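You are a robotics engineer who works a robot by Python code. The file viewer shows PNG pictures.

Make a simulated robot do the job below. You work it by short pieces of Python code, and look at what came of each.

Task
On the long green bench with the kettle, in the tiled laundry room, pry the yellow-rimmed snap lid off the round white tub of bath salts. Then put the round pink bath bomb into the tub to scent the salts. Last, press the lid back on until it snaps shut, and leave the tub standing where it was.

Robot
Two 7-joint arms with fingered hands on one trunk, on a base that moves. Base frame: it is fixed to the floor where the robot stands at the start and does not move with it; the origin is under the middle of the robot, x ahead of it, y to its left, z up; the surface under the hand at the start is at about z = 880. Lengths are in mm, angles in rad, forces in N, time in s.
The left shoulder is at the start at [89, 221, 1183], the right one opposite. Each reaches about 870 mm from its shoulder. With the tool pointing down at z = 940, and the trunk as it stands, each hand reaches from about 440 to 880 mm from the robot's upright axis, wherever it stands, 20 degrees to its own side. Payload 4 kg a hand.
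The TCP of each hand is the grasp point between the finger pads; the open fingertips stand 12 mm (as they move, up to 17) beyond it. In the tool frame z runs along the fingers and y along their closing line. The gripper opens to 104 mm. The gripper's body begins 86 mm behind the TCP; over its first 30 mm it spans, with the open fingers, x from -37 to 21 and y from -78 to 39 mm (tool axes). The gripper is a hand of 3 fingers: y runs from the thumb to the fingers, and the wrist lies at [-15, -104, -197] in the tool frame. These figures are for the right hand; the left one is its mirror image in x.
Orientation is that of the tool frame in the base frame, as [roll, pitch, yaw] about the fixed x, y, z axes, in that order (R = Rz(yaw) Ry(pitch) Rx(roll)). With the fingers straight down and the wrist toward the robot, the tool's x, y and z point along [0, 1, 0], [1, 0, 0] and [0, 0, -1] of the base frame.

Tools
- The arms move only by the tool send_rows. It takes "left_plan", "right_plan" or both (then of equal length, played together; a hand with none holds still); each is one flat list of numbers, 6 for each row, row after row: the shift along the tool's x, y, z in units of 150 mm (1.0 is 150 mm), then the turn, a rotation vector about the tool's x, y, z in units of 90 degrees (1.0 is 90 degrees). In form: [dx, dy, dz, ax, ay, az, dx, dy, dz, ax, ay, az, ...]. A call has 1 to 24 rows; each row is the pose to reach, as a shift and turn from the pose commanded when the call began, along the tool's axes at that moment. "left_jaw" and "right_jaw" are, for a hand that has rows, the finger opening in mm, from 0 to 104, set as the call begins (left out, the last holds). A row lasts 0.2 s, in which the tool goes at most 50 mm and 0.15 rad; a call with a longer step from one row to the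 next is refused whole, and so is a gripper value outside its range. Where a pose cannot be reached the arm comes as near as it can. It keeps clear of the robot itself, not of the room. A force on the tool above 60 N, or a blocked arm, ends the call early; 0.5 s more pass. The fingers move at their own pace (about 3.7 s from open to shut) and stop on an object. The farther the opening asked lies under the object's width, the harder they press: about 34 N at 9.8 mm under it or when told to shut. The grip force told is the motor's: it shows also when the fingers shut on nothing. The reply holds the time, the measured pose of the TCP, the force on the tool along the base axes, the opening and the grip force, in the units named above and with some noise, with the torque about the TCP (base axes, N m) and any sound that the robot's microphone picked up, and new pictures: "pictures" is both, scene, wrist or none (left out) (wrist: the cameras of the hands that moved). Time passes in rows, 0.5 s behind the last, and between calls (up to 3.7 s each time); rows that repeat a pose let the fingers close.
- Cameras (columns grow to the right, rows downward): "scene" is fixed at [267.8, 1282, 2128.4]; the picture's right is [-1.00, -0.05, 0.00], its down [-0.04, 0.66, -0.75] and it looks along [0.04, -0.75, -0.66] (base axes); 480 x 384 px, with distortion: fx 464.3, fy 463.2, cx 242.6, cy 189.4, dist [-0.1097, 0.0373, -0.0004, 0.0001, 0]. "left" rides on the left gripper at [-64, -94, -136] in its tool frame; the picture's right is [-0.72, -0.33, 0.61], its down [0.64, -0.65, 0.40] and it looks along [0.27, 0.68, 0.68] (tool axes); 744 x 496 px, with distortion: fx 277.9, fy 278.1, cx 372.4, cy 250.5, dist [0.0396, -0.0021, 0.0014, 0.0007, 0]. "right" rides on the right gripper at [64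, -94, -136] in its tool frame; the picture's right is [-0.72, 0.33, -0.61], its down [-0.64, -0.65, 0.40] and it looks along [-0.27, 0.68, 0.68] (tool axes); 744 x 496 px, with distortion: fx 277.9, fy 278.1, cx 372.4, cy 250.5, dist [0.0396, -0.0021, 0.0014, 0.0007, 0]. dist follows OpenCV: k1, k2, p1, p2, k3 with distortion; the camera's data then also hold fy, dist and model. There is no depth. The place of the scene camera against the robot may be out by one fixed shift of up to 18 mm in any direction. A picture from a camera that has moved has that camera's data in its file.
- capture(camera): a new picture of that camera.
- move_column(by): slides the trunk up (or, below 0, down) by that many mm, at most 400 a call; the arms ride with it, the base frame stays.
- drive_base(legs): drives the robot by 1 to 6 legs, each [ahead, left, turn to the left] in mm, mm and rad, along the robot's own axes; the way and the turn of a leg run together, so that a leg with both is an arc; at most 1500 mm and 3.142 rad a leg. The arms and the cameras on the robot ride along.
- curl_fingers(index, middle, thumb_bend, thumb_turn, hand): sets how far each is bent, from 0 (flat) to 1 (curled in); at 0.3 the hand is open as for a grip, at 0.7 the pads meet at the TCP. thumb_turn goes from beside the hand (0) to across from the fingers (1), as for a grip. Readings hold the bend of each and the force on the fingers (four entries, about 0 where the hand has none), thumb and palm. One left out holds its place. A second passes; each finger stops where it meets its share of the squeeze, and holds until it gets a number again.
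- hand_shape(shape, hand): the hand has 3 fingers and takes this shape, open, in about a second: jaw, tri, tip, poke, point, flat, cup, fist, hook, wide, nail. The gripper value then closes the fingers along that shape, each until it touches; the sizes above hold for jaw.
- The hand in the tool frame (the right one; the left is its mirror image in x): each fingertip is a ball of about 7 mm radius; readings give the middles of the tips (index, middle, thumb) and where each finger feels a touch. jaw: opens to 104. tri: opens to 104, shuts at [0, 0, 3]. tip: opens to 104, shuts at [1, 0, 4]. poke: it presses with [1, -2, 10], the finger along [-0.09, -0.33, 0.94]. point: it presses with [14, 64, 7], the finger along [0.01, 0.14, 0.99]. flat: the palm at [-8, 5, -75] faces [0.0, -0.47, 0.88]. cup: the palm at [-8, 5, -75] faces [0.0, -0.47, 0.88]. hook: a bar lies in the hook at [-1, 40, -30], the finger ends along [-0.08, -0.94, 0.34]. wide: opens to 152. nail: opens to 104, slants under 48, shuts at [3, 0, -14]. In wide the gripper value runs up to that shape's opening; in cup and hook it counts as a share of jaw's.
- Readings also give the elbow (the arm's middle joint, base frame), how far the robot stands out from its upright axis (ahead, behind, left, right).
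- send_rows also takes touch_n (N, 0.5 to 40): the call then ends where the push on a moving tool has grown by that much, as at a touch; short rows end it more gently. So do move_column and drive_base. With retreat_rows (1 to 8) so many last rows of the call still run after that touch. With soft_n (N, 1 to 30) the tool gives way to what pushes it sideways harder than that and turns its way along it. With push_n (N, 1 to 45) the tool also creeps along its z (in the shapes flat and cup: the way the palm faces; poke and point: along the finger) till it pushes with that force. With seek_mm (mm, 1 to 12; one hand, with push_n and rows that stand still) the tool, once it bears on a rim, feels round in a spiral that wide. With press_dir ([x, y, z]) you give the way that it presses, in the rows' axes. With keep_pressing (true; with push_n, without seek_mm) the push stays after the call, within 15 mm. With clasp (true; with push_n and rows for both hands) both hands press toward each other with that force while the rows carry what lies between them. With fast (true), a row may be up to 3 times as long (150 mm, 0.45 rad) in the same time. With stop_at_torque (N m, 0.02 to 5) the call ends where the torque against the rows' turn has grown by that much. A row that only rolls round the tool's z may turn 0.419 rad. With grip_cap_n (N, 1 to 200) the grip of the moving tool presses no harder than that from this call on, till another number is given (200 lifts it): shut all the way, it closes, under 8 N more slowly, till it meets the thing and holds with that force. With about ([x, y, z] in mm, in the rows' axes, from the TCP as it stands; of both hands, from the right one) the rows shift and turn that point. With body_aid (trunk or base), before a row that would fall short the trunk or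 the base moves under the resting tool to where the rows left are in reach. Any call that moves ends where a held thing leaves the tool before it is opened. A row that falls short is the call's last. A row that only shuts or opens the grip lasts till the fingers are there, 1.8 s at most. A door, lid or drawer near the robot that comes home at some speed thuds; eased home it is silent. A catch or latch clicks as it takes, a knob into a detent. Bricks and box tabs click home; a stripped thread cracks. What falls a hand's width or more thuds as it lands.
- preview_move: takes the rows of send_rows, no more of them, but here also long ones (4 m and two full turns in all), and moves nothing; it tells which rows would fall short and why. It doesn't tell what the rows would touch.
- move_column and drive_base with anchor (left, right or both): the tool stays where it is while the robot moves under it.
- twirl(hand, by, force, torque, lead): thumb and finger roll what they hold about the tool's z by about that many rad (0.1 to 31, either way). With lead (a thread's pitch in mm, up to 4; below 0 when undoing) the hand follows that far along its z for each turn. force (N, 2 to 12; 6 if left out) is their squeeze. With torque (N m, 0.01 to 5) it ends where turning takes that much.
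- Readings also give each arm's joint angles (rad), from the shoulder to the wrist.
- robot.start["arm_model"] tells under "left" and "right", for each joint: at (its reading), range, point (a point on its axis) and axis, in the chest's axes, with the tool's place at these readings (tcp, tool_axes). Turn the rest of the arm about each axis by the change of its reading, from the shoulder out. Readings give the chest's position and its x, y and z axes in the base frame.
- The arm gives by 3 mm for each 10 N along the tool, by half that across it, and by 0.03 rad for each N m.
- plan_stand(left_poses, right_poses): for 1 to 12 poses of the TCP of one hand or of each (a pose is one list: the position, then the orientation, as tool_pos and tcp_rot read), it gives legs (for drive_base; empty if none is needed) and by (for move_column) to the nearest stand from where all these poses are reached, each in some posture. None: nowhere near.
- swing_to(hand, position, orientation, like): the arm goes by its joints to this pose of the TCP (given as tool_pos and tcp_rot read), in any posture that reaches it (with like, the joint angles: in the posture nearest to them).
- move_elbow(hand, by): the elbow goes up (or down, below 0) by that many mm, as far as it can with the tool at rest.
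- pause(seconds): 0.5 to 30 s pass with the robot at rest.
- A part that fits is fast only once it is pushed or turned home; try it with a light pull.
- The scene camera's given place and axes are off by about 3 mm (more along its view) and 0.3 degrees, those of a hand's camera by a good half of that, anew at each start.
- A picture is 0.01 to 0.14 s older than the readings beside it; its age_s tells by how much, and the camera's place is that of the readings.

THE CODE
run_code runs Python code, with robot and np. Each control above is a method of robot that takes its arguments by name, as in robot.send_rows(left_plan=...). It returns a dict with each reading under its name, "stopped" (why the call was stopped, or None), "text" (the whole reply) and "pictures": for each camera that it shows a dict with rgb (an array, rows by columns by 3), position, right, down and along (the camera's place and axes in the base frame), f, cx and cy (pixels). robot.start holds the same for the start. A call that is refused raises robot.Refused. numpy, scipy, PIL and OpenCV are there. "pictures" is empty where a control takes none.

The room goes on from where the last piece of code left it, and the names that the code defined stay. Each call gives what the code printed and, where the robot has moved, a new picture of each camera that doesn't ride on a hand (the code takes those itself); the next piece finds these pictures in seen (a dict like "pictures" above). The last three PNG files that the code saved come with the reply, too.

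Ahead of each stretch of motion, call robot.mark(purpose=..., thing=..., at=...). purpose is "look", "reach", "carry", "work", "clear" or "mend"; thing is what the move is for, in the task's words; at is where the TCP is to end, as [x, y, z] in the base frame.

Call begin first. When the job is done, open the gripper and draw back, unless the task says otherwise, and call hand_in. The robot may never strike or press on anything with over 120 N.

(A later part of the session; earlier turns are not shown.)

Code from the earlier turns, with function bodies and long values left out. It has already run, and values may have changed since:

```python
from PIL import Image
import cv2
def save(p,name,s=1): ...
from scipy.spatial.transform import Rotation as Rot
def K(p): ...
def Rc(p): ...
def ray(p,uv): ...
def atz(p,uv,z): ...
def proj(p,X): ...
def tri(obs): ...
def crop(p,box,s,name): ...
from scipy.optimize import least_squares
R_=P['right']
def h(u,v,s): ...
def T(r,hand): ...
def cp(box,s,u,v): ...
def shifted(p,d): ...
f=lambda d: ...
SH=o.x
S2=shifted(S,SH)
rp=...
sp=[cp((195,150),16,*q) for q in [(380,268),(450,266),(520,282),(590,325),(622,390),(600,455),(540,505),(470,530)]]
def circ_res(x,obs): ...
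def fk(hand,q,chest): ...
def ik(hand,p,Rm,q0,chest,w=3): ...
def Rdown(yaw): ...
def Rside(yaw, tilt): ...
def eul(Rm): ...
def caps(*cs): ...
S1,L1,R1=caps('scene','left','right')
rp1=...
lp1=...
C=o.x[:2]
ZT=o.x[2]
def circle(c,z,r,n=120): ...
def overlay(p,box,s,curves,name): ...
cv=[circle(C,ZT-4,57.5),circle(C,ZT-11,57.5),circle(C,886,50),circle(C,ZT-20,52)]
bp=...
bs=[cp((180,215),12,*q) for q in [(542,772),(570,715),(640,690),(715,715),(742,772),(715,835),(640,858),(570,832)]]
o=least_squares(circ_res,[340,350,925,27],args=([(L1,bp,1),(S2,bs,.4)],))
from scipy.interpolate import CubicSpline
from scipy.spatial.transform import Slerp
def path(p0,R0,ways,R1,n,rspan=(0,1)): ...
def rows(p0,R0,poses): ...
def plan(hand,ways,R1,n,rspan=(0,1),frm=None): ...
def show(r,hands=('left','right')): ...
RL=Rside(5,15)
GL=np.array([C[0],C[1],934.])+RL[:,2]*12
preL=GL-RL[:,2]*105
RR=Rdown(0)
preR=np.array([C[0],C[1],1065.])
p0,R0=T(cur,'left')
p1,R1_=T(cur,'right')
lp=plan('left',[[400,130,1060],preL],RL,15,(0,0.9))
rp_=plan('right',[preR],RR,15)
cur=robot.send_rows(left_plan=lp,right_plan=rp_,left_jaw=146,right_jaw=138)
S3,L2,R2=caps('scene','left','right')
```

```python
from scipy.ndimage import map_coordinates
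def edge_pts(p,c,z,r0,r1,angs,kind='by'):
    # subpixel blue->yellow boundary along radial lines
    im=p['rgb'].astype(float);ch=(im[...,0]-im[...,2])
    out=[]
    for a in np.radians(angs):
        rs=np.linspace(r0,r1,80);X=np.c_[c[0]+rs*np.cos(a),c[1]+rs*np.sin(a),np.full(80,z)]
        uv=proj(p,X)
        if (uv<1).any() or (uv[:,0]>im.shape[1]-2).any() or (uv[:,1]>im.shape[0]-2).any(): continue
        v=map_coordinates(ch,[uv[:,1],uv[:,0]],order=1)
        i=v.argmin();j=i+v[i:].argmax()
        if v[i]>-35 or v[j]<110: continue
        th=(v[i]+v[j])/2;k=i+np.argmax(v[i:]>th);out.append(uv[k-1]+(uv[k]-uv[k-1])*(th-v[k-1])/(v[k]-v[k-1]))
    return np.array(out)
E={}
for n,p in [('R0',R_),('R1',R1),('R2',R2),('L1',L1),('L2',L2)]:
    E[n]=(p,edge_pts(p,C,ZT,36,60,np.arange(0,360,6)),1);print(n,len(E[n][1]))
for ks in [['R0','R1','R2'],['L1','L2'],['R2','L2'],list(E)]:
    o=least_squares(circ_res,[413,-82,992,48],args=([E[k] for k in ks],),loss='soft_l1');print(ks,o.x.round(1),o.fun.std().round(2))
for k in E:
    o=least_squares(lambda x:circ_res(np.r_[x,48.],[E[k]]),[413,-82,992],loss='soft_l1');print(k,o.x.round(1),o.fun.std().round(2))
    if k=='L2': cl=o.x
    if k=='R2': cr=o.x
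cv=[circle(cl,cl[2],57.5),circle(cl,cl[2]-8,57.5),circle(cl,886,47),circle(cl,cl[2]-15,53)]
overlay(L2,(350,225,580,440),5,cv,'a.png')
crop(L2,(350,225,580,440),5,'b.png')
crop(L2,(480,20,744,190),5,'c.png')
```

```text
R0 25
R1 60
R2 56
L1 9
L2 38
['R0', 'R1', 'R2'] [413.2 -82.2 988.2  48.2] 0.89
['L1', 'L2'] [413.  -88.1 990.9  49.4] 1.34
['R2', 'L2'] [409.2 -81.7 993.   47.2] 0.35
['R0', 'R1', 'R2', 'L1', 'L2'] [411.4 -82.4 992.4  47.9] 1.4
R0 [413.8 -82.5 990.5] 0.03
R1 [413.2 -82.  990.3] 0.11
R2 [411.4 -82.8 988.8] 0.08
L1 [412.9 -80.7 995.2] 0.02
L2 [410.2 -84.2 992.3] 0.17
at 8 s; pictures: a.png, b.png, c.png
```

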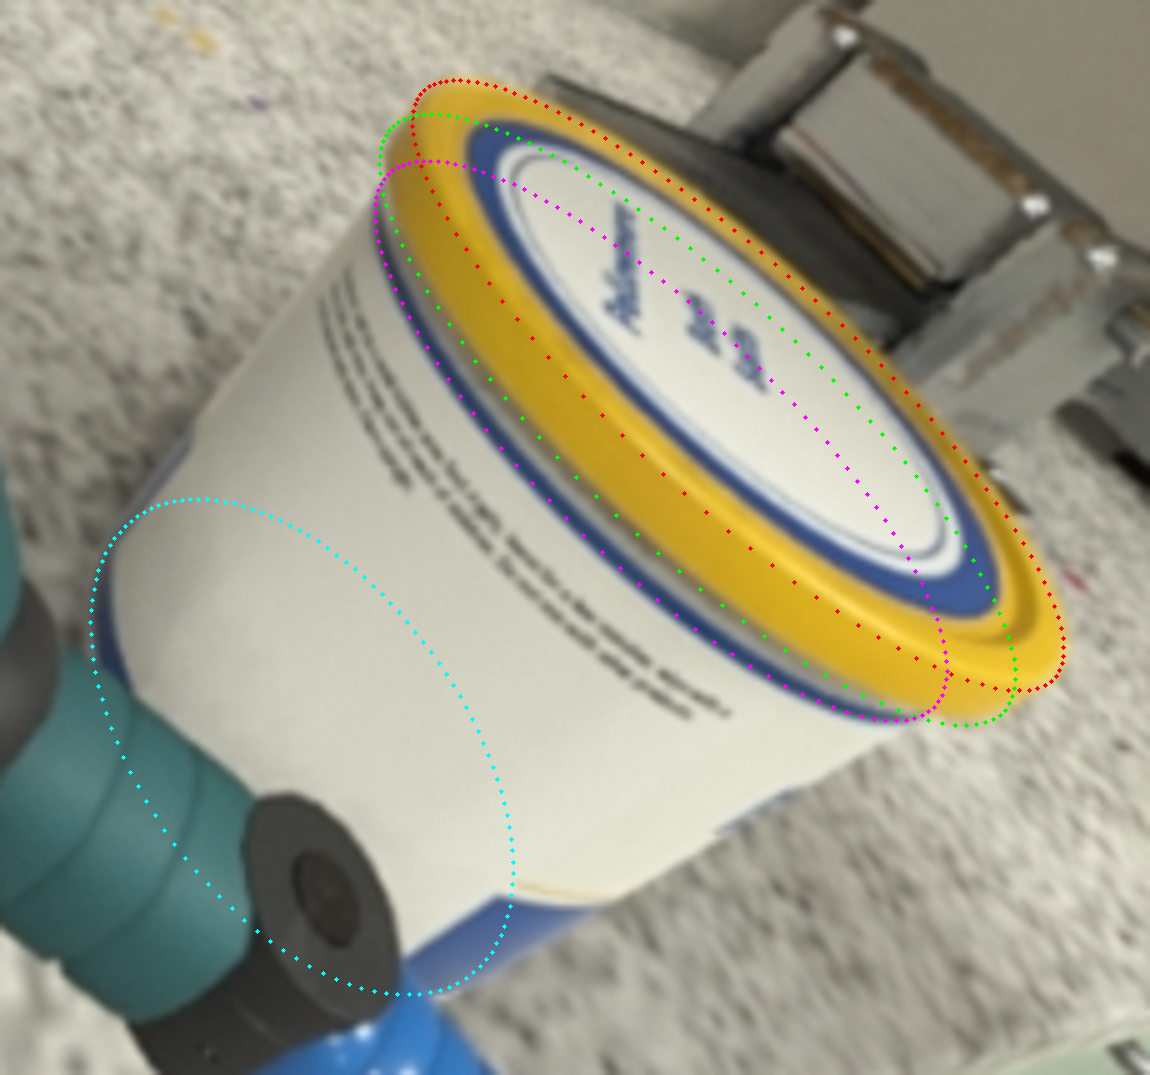

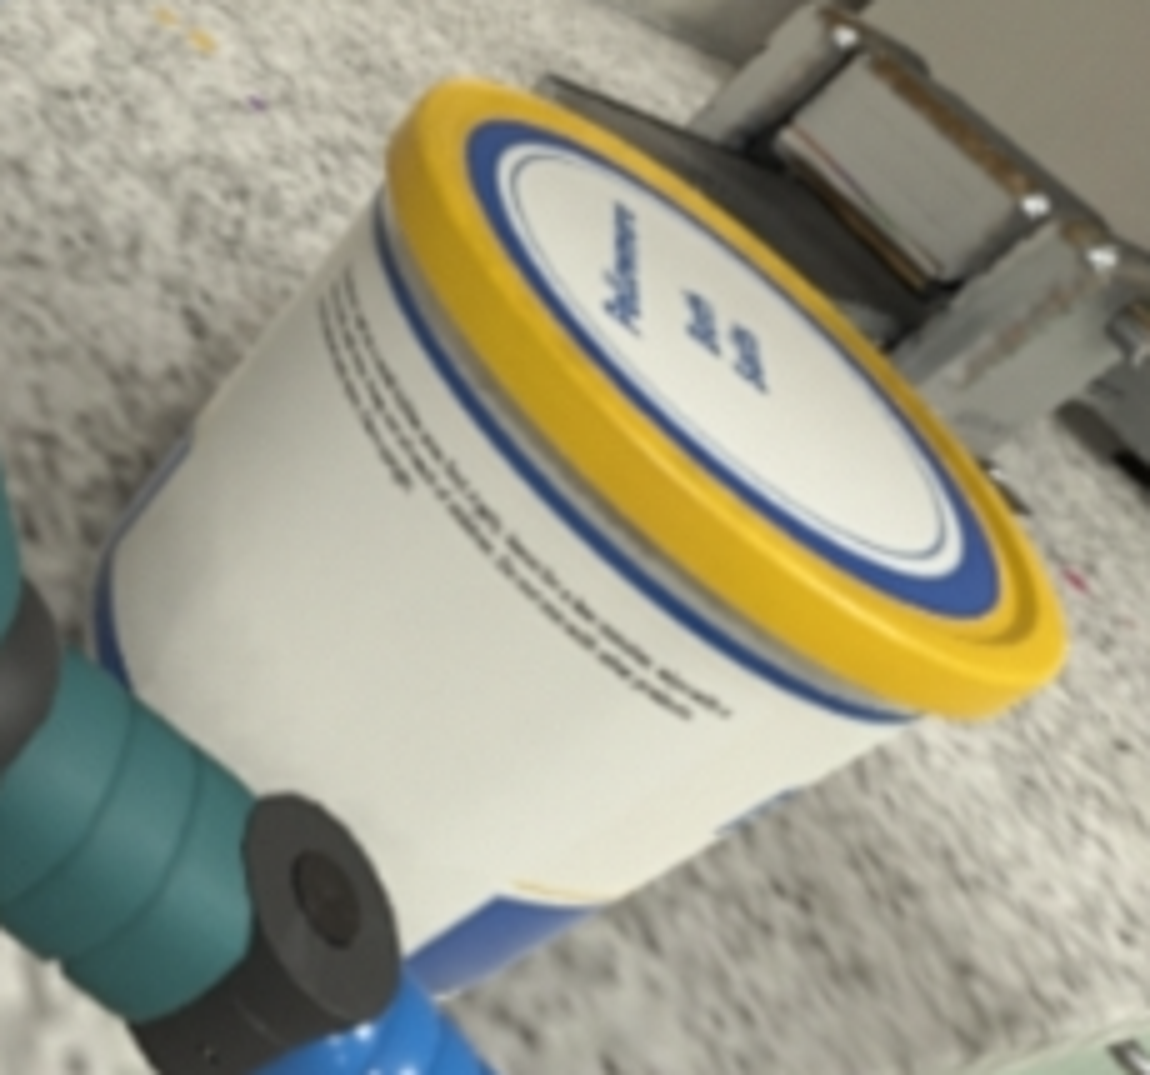

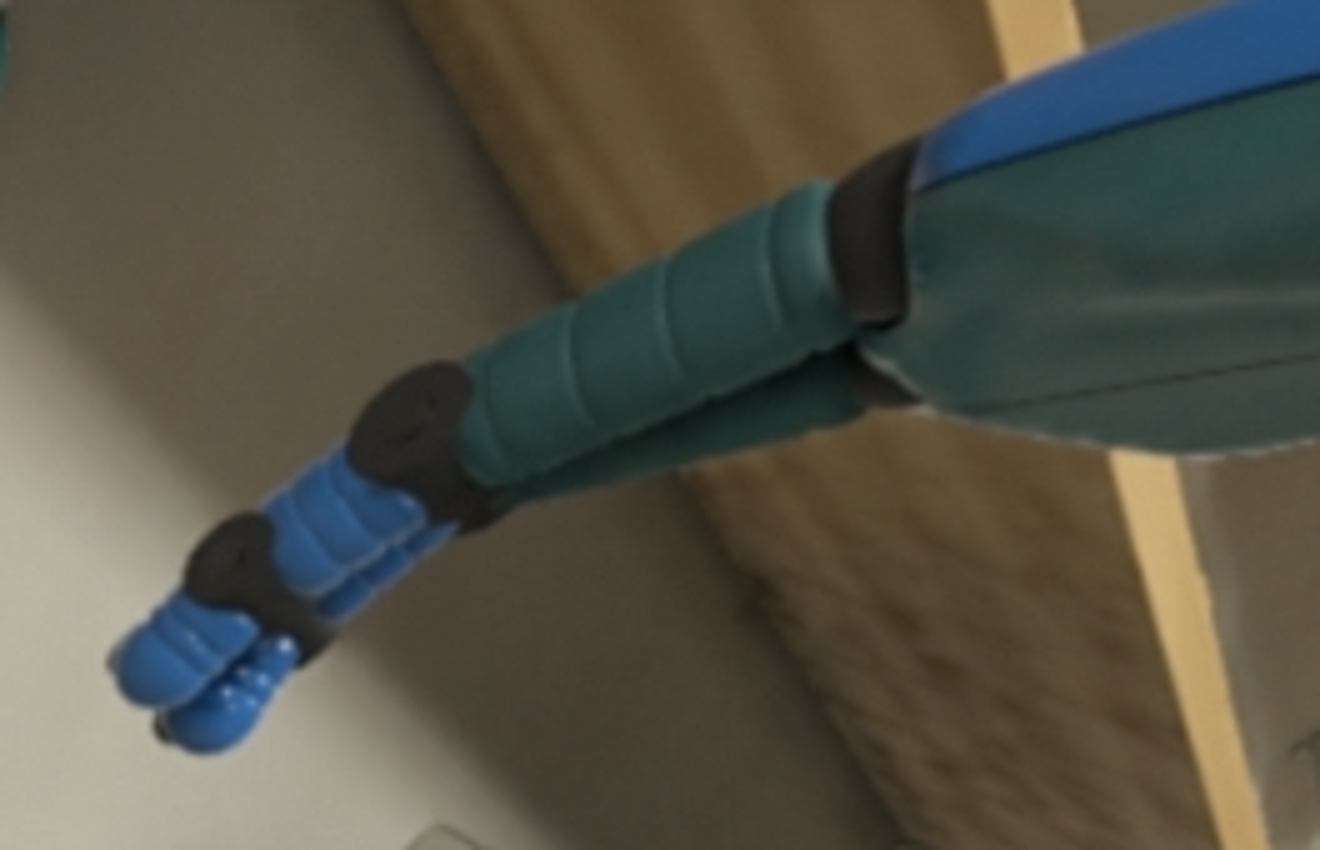

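```python
def in_tool_plane(p,uv,pose,x=0):
    p0,R0=pose;d=ray(p,uv)@R0;o=R0.T@(np.array(p['position'])-p0)
    return o+d*((x-o[0])/d[:,0])[:,None]
pl=T(cur,'left');pr=T(cur,'right')
print('thumb axis',in_tool_plane(R2,[h(*q,2) for q in [(122,778),(132,692),(92,578),(30,480)]],pl,-1).round(1))
print('thumb inner',in_tool_plane(R2,[h(*q,2) for q in [(120,808),(155,793),(170,760),(173,720),(172,650),(155,590),(137,520),(110,455)]],pl,-1).round(1))
print('index',in_tool_plane(R2,[h(*q,2) for q in [(481,412),(455,394),(392,364),(250,358)]],pl,-6).round(1))
print('r index',in_tool_plane(L2,[cp((480,20),5,*q) for q in [(160,660),(250,575),(425,435),(880,240)]],pr,6.3).round(1))
print('r mid',in_tool_plane(L2,[cp((480,20),5,*q) for q in [(207,710)]],pr,-10.8).round(1))
crop(R2,(0,150,260,420),4,'a.png')
```

```text
thumb axis [[ -1.  -81.1 -14.8]
 [ -1.  -64.  -28.3]
 [ -1.  -44.8 -55.2]
 [ -1.  -31.3 -81. ]]
thumb inner [[ -1.  -86.7 -10. ]
 [ -1.  -81.8  -6.3]
 [ -1.  -74.4  -9.4]
 [ -1.  -66.1 -16. ]
 [ -1.  -51.7 -29.3]
 [ -1.  -40.6 -43.6]
 [ -1.  -27.3 -60.1]
 [ -1.  -16.3 -76.6]]
index [[ -6.   78.  -15.8]
 [ -6.   75.6 -28.3]
 [ -6.   65.6 -51.8]
 [ -6.   30.3 -78.3]]
r index [[  6.3  74.9 -10.3]
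 [  6.3  72.2 -26.1]
 [  6.3  64.4 -50.1]
 [  6.3  32.3 -80.4]]
r mid [[-10.8  76.1  -9.2]]
at 8 s; pictures: a.png
```

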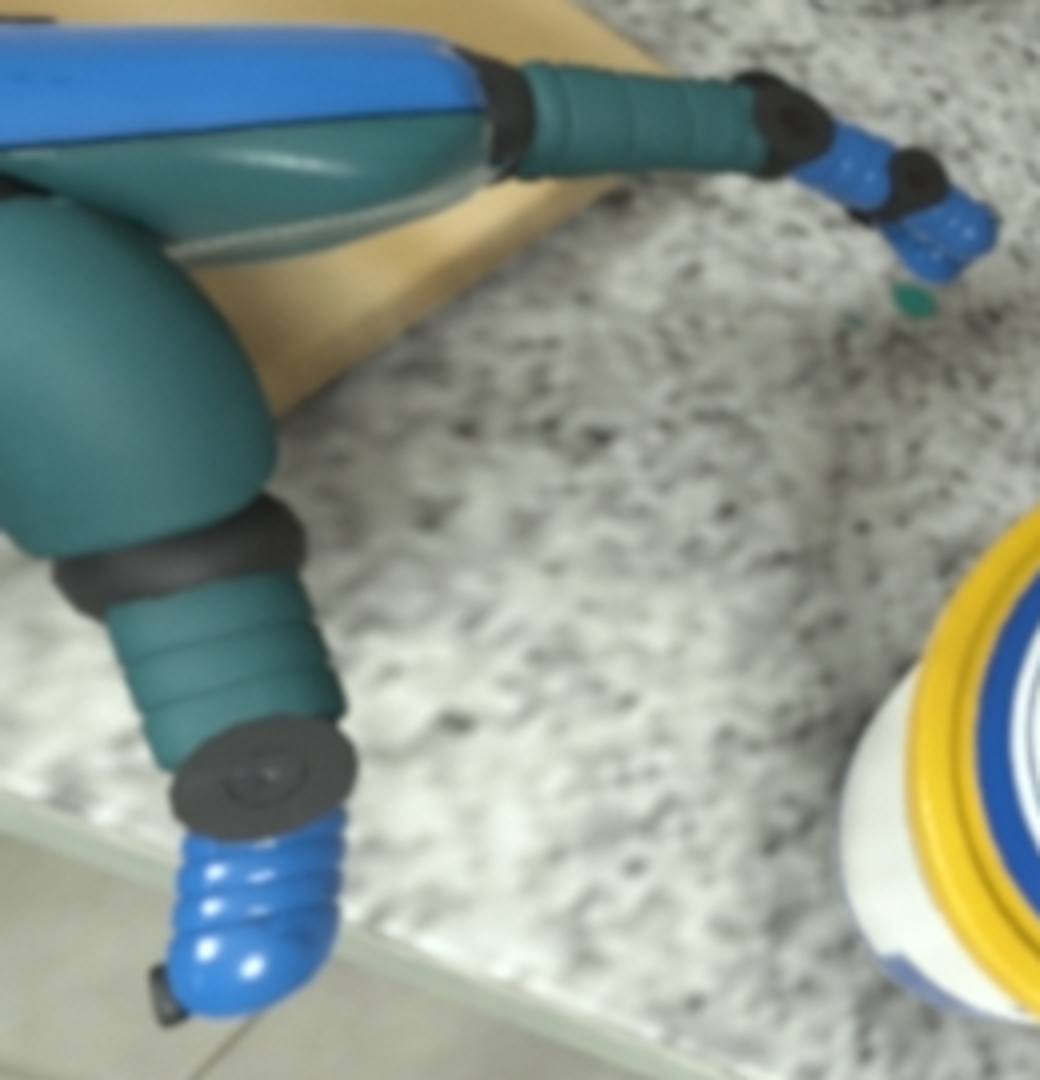

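```python
C=np.array([410.5,-83.])
GL=np.array([C[0],C[1],934.])+RL[:,2]*6-RL[:,1]*7.5
robot.mark(purpose='reach',thing='tub of bath salts',at=GL.tolist())
cur=robot.send_rows(left_plan=plan('left',[GL],RL,6),left_jaw=143);show(cur,('left',))
if cur['stopped'] is None and np.linalg.norm(cur['left_force'])<4:
    cur=robot.send_rows(left_plan=[0]*6,left_jaw=100,grip_cap_n=28);show(cur,('left',))
S4,L3,R3=caps('scene','left','right')
crop(S4,(180,110,300,250),8,'a.png');save(L3,'left.png',2);save(R3,'right.png',2)
```

```text
stopped: None
clock: 10.6
left_tool_pos: [405.2, -88.7, 930.3]
left_tcp_rot: [3.137, 1.306, 1.655]
left_force: [0.8, 0.1, 0.5]
left_ft_torque: [0.0, 0.01, -0.02]
left_grip_width: 143.2
left_grasp_force: 0.0
left_shape: wide
left_bend: [0.18, 0.19, 0.0, 1.0]
left_finger forces: [0.0, 0.1, 0.1, 0.0, 0.0, 0.0]
left_fingertips: [[-6.2, 78.5, -10.6], [11.0, 78.8, -9.8], [-0.2, -79.6, -10.9]]
left_joint angles: [0.363, 0.223, -0.468, 1.73, 0.703, -0.585, 1.105]
left_elbow: [28.8, 272.7, 886.2]
left joints allow a turn about the tool's z of: [6.283, -2.793]
robot x, y, heading: [-187.8, -2.1, -0.004]
chest position: [-189.1, 0.8, 1170.6]
stopped: None
clock: 12.9
left_tool_pos: [405.5, -88.8, 930.8]
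left_tcp_rot: [3.129, 1.308, 1.651]
left_force: [0.8, 0.4, 0.1]
left_mean force: [-0.02, 0.03, 0.16]
left_ft_torque: [-0.01, -0.11, 0.03]
left_grip_width: 99.8
left_grasp_force: 9.0
left_shape: wide
left_bend: [0.31, 0.32, 0.34, 0.97]
left_finger forces: [3.8, 6.6, 0.0, 0.0, 9.8, 0.1]
left_fingertips: [[-6.3, 60.1, 1.7], [11.4, 57.5, 4.1], [0.2, -57.0, 2.2]]
left_touch: [[-7.9, 51.3, -16.9], [10.9, 52.2, 3.9], [-2.2, -44.8, -19.7]]
left_joint angles: [0.363, 0.222, -0.468, 1.73, 0.702, -0.581, 1.103]
left_elbow: [24.4, 271.6, 883.7]
left joints allow a turn about the tool's z of: [6.283, -2.793]
robot x, y, heading: [-187.8, -2.1, -0.004]
chest position: [-189.0, 0.9, 1170.6]
at 13 s; pictures: scene, a.png, left.png, right.png
```

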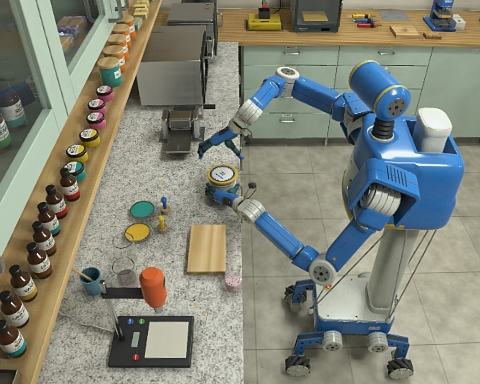

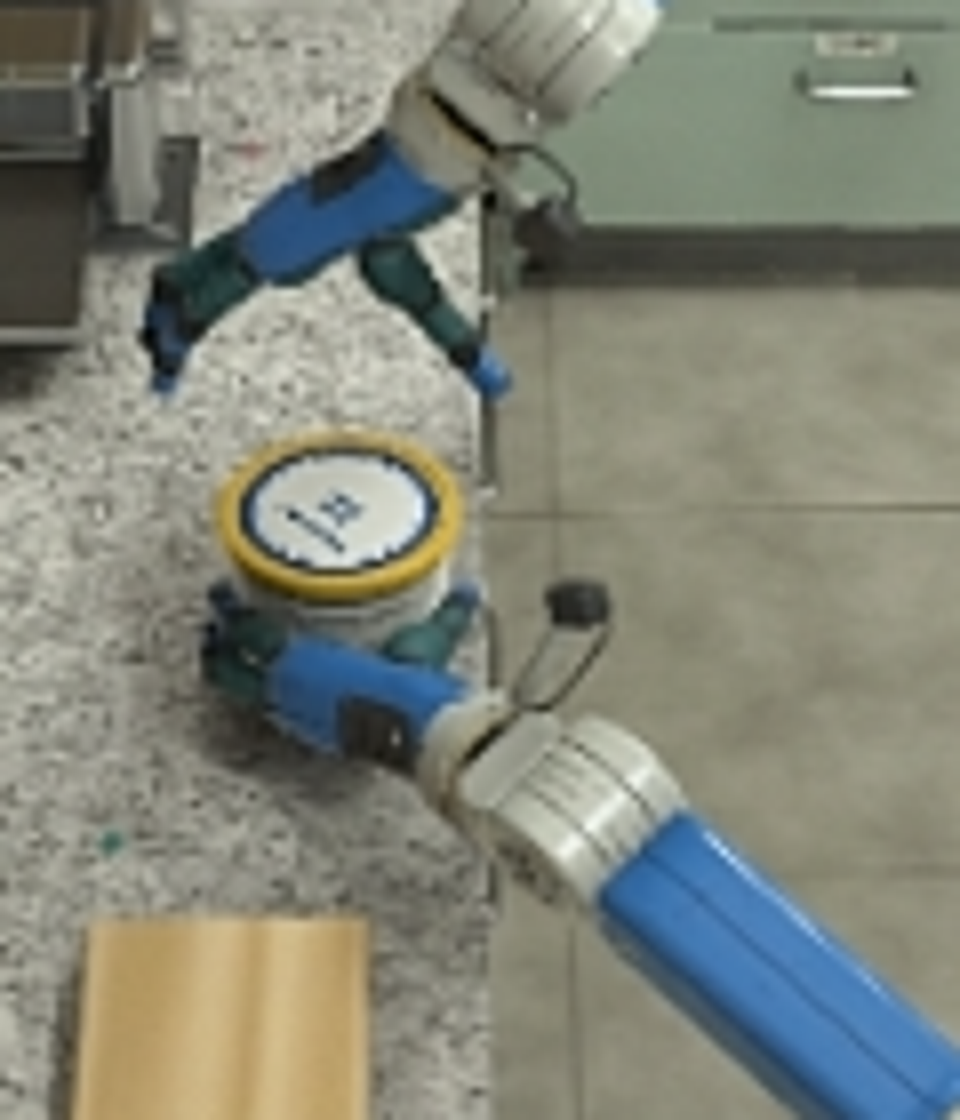

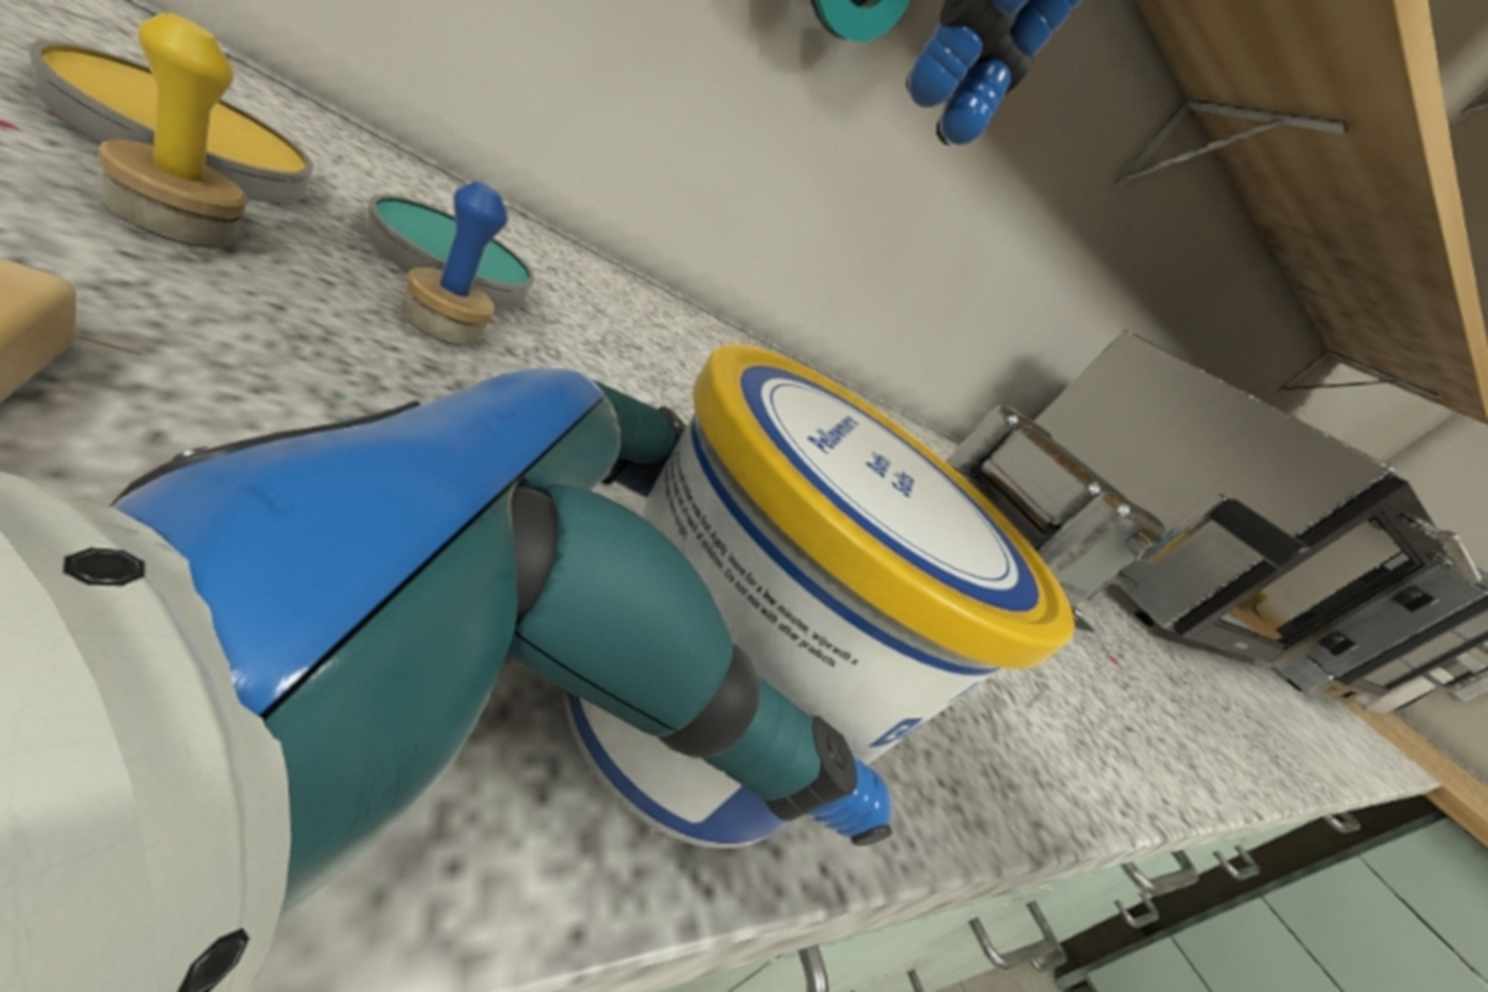

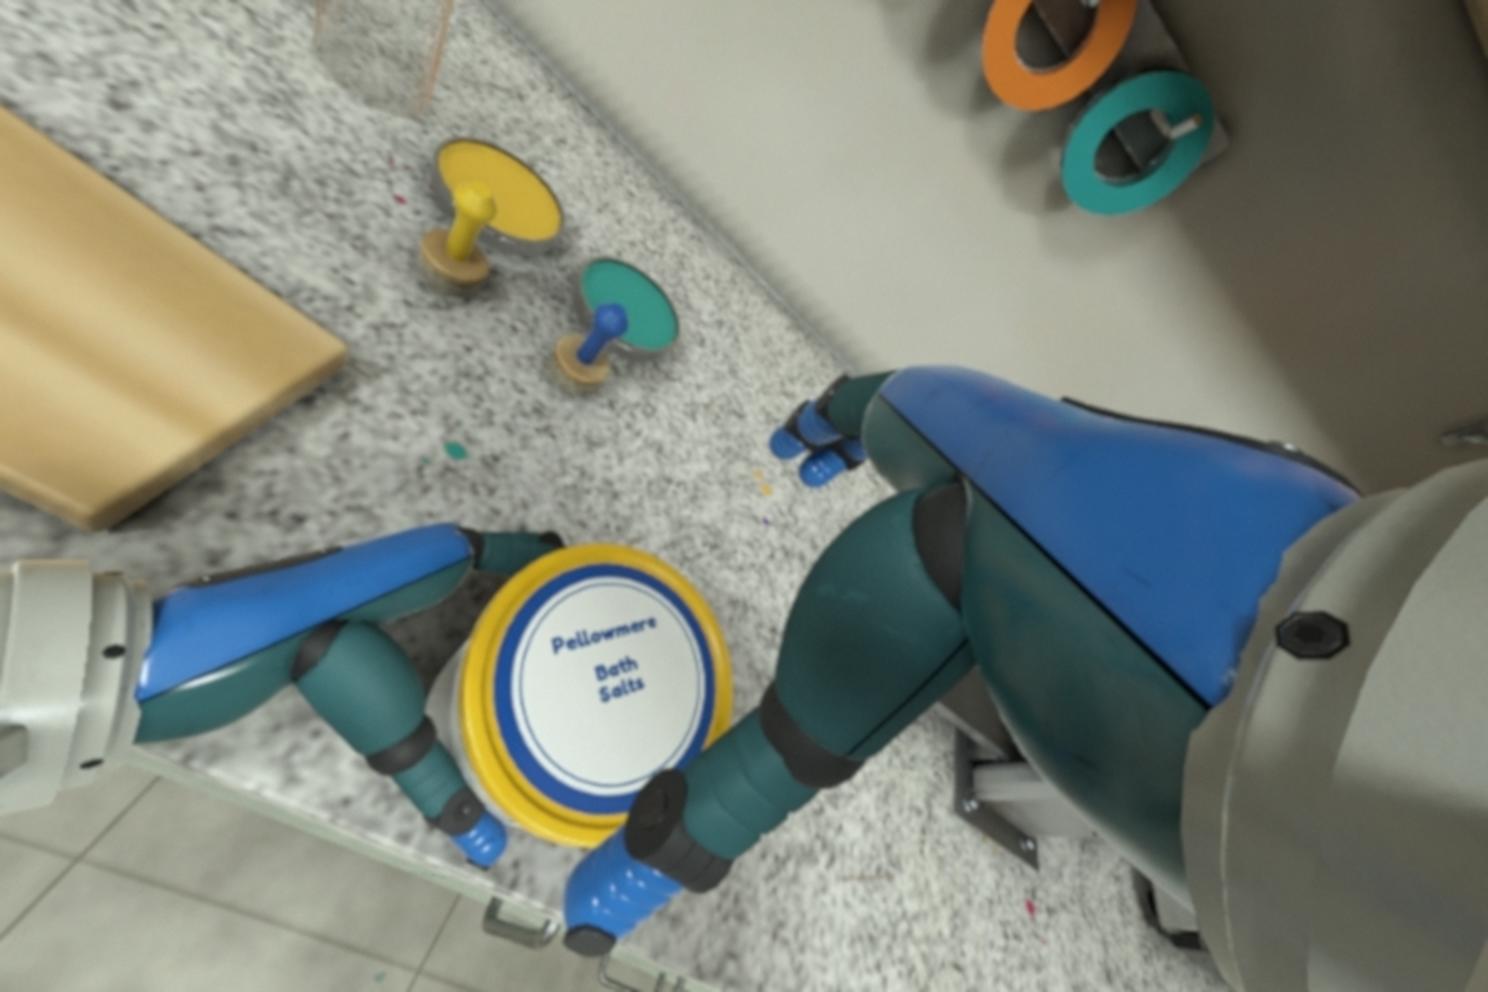

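```python
def fit_lid(p,c0,rad=47.7):
    x=np.array(c0,float)
    for it in range(2):
        e=edge_pts(p,x[:2],x[2],34,62,np.arange(0,360,5))
        o=least_squares(lambda x:circ_res(np.r_[x,rad],[(p,e,1)]),x,loss='soft_l1',f_scale=.3);x=o.x
    return x.round(1),len(e),o.fun.std().round(2)
print(fit_lid(R2,[411,-83,990]),fit_lid(L2,[411,-83,992]))
a=fit_lid(R3,[407,-87,990]);b=fit_lid(L3,[407,-87,992]);print(a,b)
C1=(a[0][:2]+b[0][:2])/2
GR=np.array([C1[0]-1,C1[1]+0.5,983.]);print(GR)
robot.mark(purpose='reach',thing='yellow-rimmed snap lid',at=GR.tolist())
cur=robot.send_rows(left_plan=[0]*36,left_jaw=85,right_plan=plan('right',[GR],RR,6),right_jaw=135);show(cur)
S4,L4,R4=caps('scene','left','right')
print(fit_lid(R4,[407,-87,990]),fit_lid(L4,[407,-87,992]))
crop(S4,(190,130,280,220),12,'a.png');save(L4,'left.png',2);save(R4,'right.png',2)
```

```text
(array([410.8, -82.4, 990.2]), 67, np.float64(0.08)) (array([409.6, -83.1, 992.6]), 45, np.float64(0.15))
(array([407.5, -88.4, 989.2]), 60, np.float64(0.08)) (array([408. , -90. , 992.3]), 42, np.float64(0.15))
[406.75 -88.7  983.  ]
stopped: None
clock: 14.6
left_tool_pos: [405.2, -89.0, 930.8]
left_tcp_rot: [3.129, 1.308, 1.651]
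left_force: [-0.6, -0.4, 0.9]
left_ft_torque: [0.01, -0.11, 0.04]
left_grip_width: 99.2
left_grasp_force: 28.0
left_shape: wide
left_bend: [0.32, 0.32, 0.35, 0.98]
left_finger forces: [19.0, 14.3, 0.0, 0.0, 34.0, 0.0]
left_fingertips: [[-6.3, 59.1, 0.7], [11.3, 56.9, 3.1], [0.8, -54.9, 3.8]]
left_touch: [[-8.5, 51.8, -16.7], [10.7, 53.1, 3.5], [-1.3, -45.3, -19.3]]
left_joint angles: [0.367, 0.229, -0.473, 1.73, 0.698, -0.578, 1.115]
left_elbow: [27.3, 271.3, 889.5]
right_tool_pos: [406.8, -88.0, 981.5]
right_tcp_rot: [-3.138, -0.002, 1.573]
right_force: [-0.6, 0.3, -0.7]
right_ft_torque: [-0.01, 0.01, -0.02]
right_grip_width: 133.9
right_grasp_force: 0.0
right_shape: wide
right_bend: [0.21, 0.22, 0.0, 1.0]
right_finger forces: [0.0, 0.0, 0.1, 0.0, 0.0, 0.1]
right_fingertips: [[6.3, 73.6, -7.1], [-10.8, 74.8, -5.8], [0.2, -75.7, -8.2]]
right_joint angles: [1.368, 0.942, -1.243, 1.911, 0.96, -1.339, 1.321]
right_elbow: [167.0, -394.3, 1195.0]
left joints allow a turn about the tool's z of: [6.283, -2.793]
right joints allow a turn about the tool's z of: [2.269, -3.491]
robot x, y, heading: [-187.8, -2.1, -0.004]
chest position: [-189.1, 0.8, 1170.3]
(array([407.8, -88.1, 987.6]), 42, np.float64(0.1)) (array([408.4, -90.6, 992. ]), 34, np.float64(0.16))
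at 15 s; pictures: scene, a.png, left.png, right.png
```

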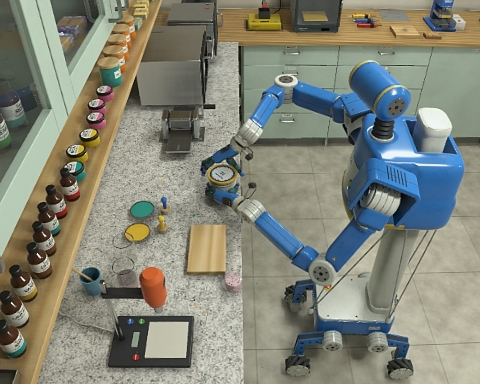

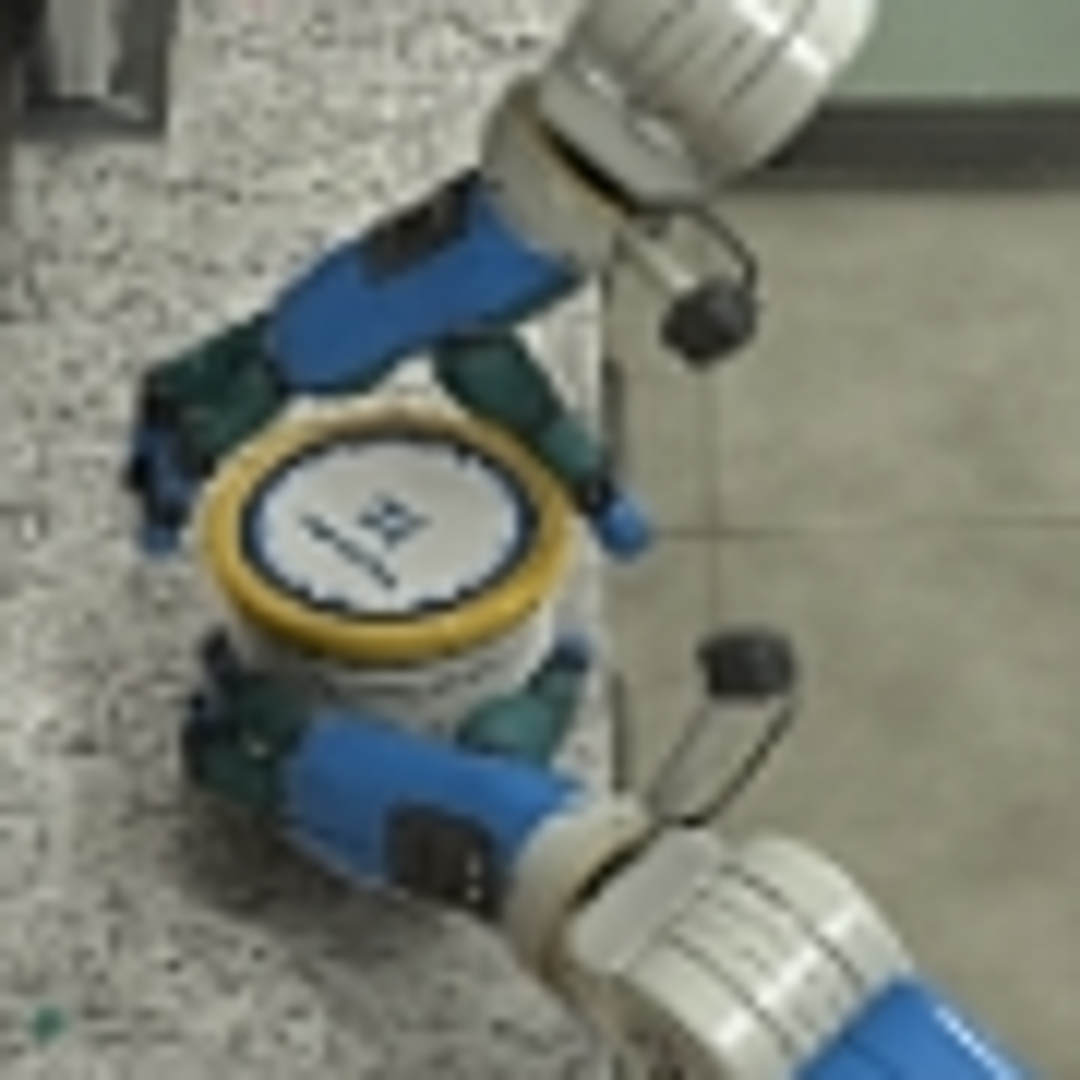

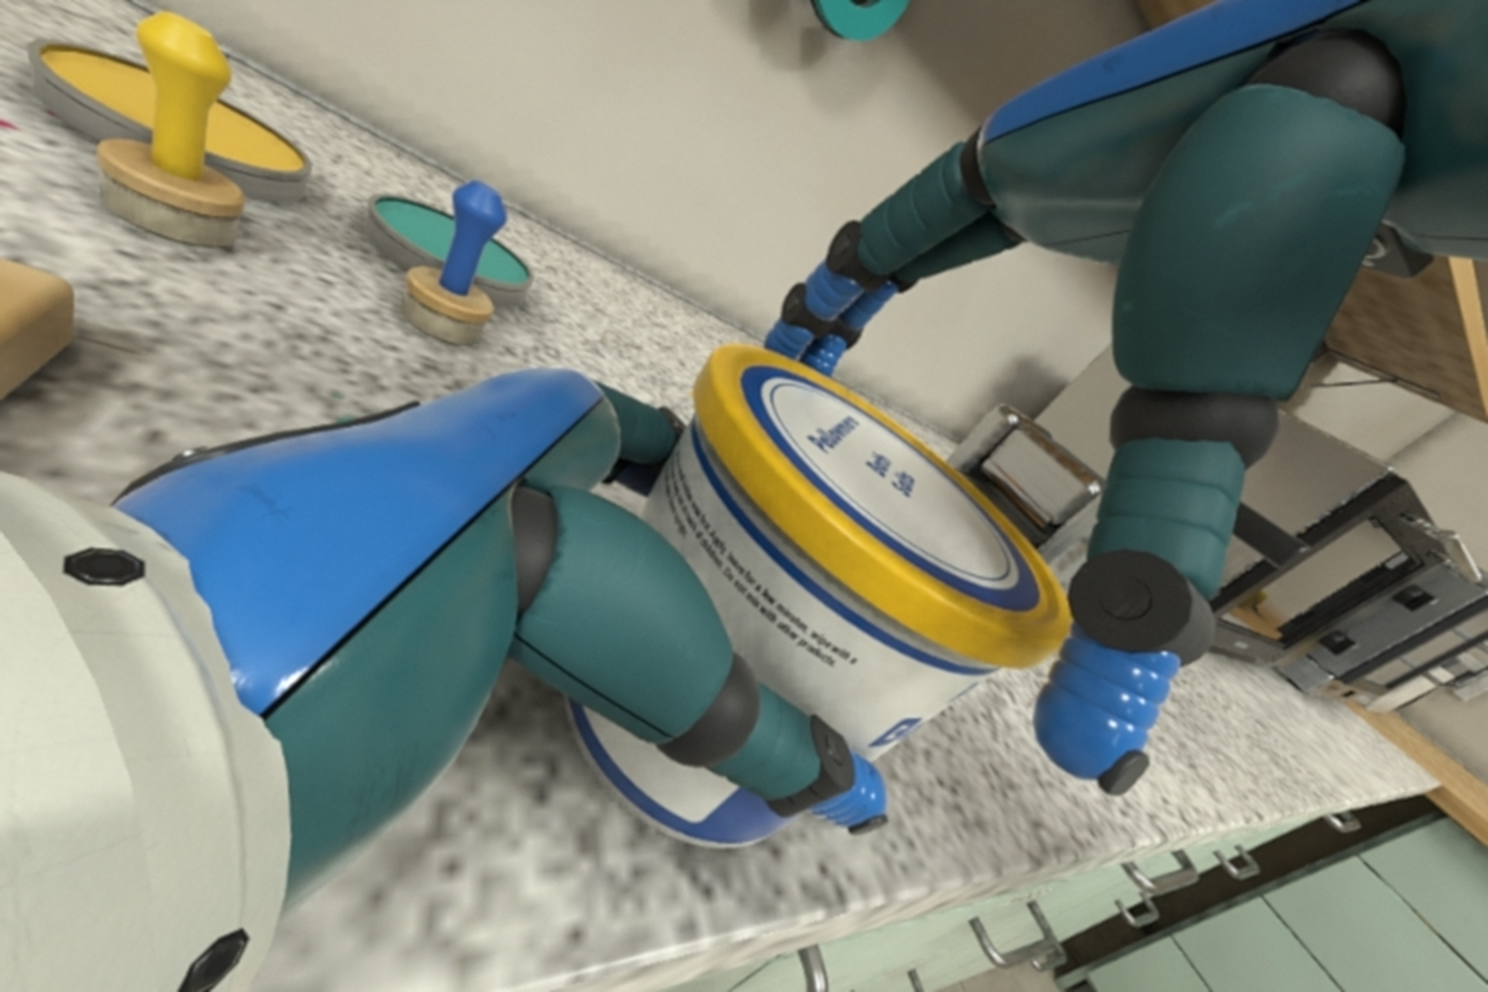

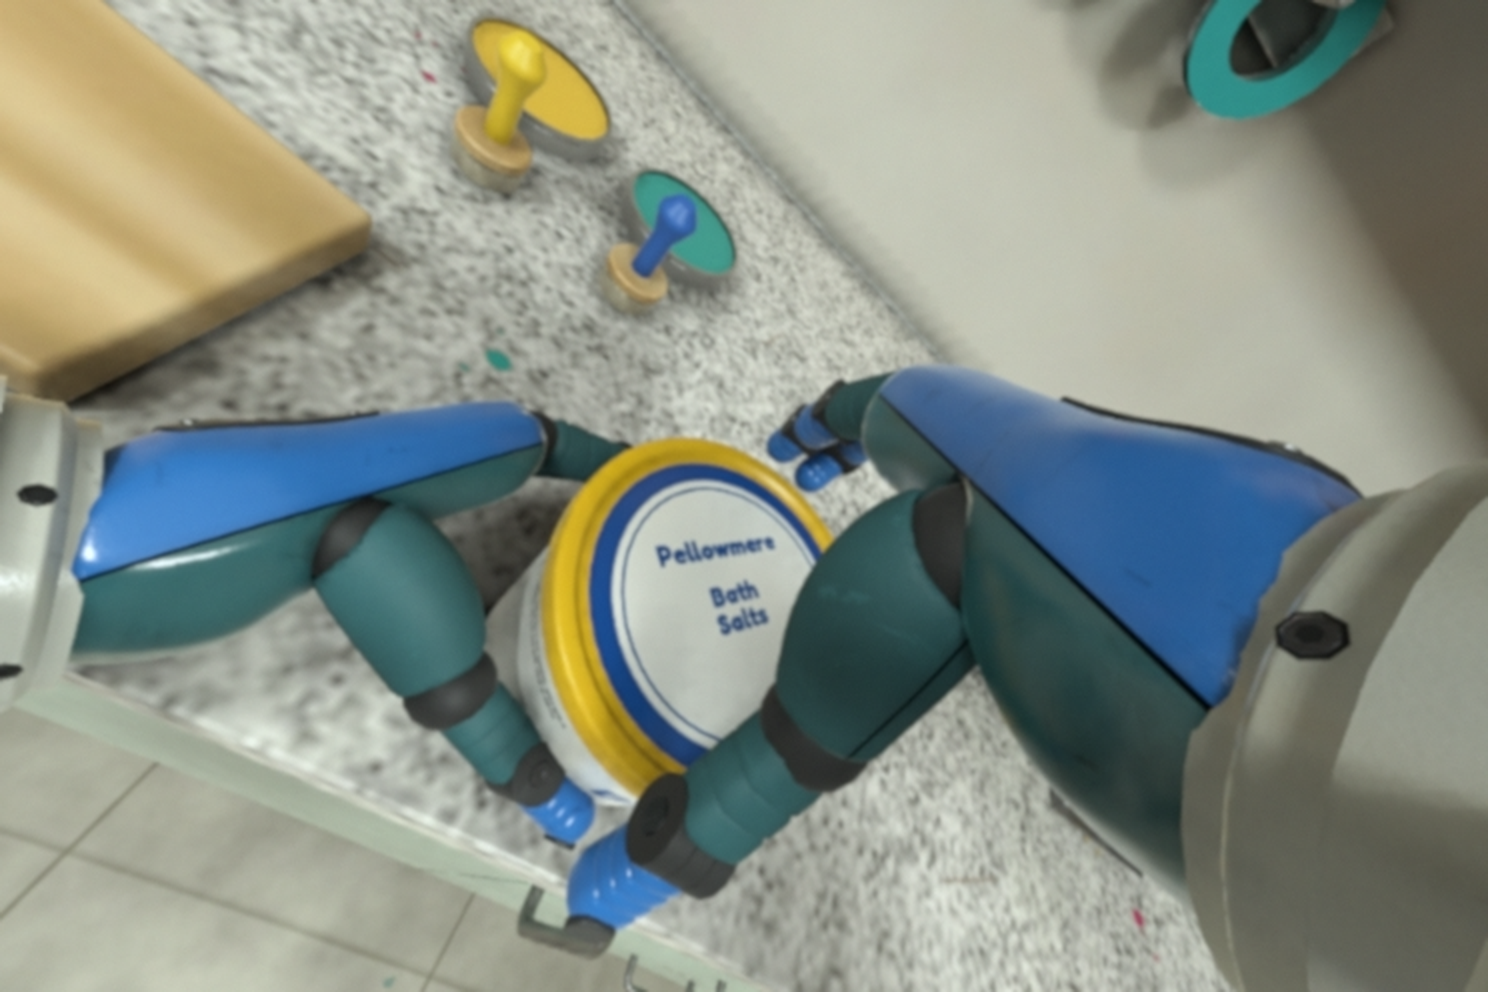

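```python
cur=robot.send_rows(right_plan=[0]*6,right_jaw=98,grip_cap_n=24);show(cur)
L5,R5=caps('left','right')
print(fit_lid(R5,[407,-87,990]),fit_lid(L5,[407,-87,992]))
save(L5,'left.png',2);save(R5,'right.png',2)
```

```text
stopped: None
clock: 16.1
left_tool_pos: [405.2, -89.1, 932.8]
left_tcp_rot: [3.129, 1.309, 1.649]
left_force: [-3.3, -1.0, 0.6]
left_mean force: [-1.82, -0.2, -0.04]
left_ft_torque: [-0.03, -0.16, 0.0]
left_grip_width: 99.2
left_grasp_force: 28.0
left_shape: wide
left_bend: [0.32, 0.32, 0.35, 0.98]
left_finger forces: [16.4, 14.3, 0.0, 0.0, 34.5, 0.0]
left_fingertips: [[-6.3, 57.9, 2.2], [11.0, 56.5, 3.9], [0.6, -55.2, 2.9]]
left_touch: [[-7.8, 51.0, -16.9], [11.4, 52.7, 3.2], [-2.0, -45.0, -19.1]]
left_joint angles: [0.367, 0.229, -0.475, 1.73, 0.7, -0.576, 1.114]
left_elbow: [26.3, 272.7, 890.7]
right_tool_pos: [407.3, -88.3, 984.3]
right_tcp_rot: [3.132, -0.004, 1.575]
right_force: [3.1, 0.7, 2.7]
right_mean force: [2.46, 0.32, 1.43]
right_ft_torque: [0.04, -0.03, 0.07]
right_grip_width: 111.7
right_grasp_force: 23.8
right_shape: wide
right_bend: [0.28, 0.29, 0.2, 0.97]
right_finger forces: [20.0, 8.6, 0.1, 0.1, 25.5, 0.0]
right_fingertips: [[6.9, 62.1, 0.8], [-11.9, 60.4, 2.4], [0.6, -64.0, -1.2]]
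right_touch: [[6.7, 55.8, -5.3], [-11.1, 56.3, 3.2], [0.8, -59.5, -4.5]]
right_joint angles: [1.368, 0.946, -1.241, 1.916, 0.949, -1.335, 1.325]
right_elbow: [164.8, -399.4, 1194.9]
right joints allow a turn about the tool's z of: [2.269, -3.491]
robot x, y, heading: [-187.8, -2.1, -0.004]
chest position: [-189.5, 0.9, 1170.4]
(array([405.6, -88. , 989.9]), 36, np.float64(1.24)) (array([406.1, -91.4, 990.8]), 30, np.float64(0.1))
at 16 s; pictures: scene, left.png, right.png
```

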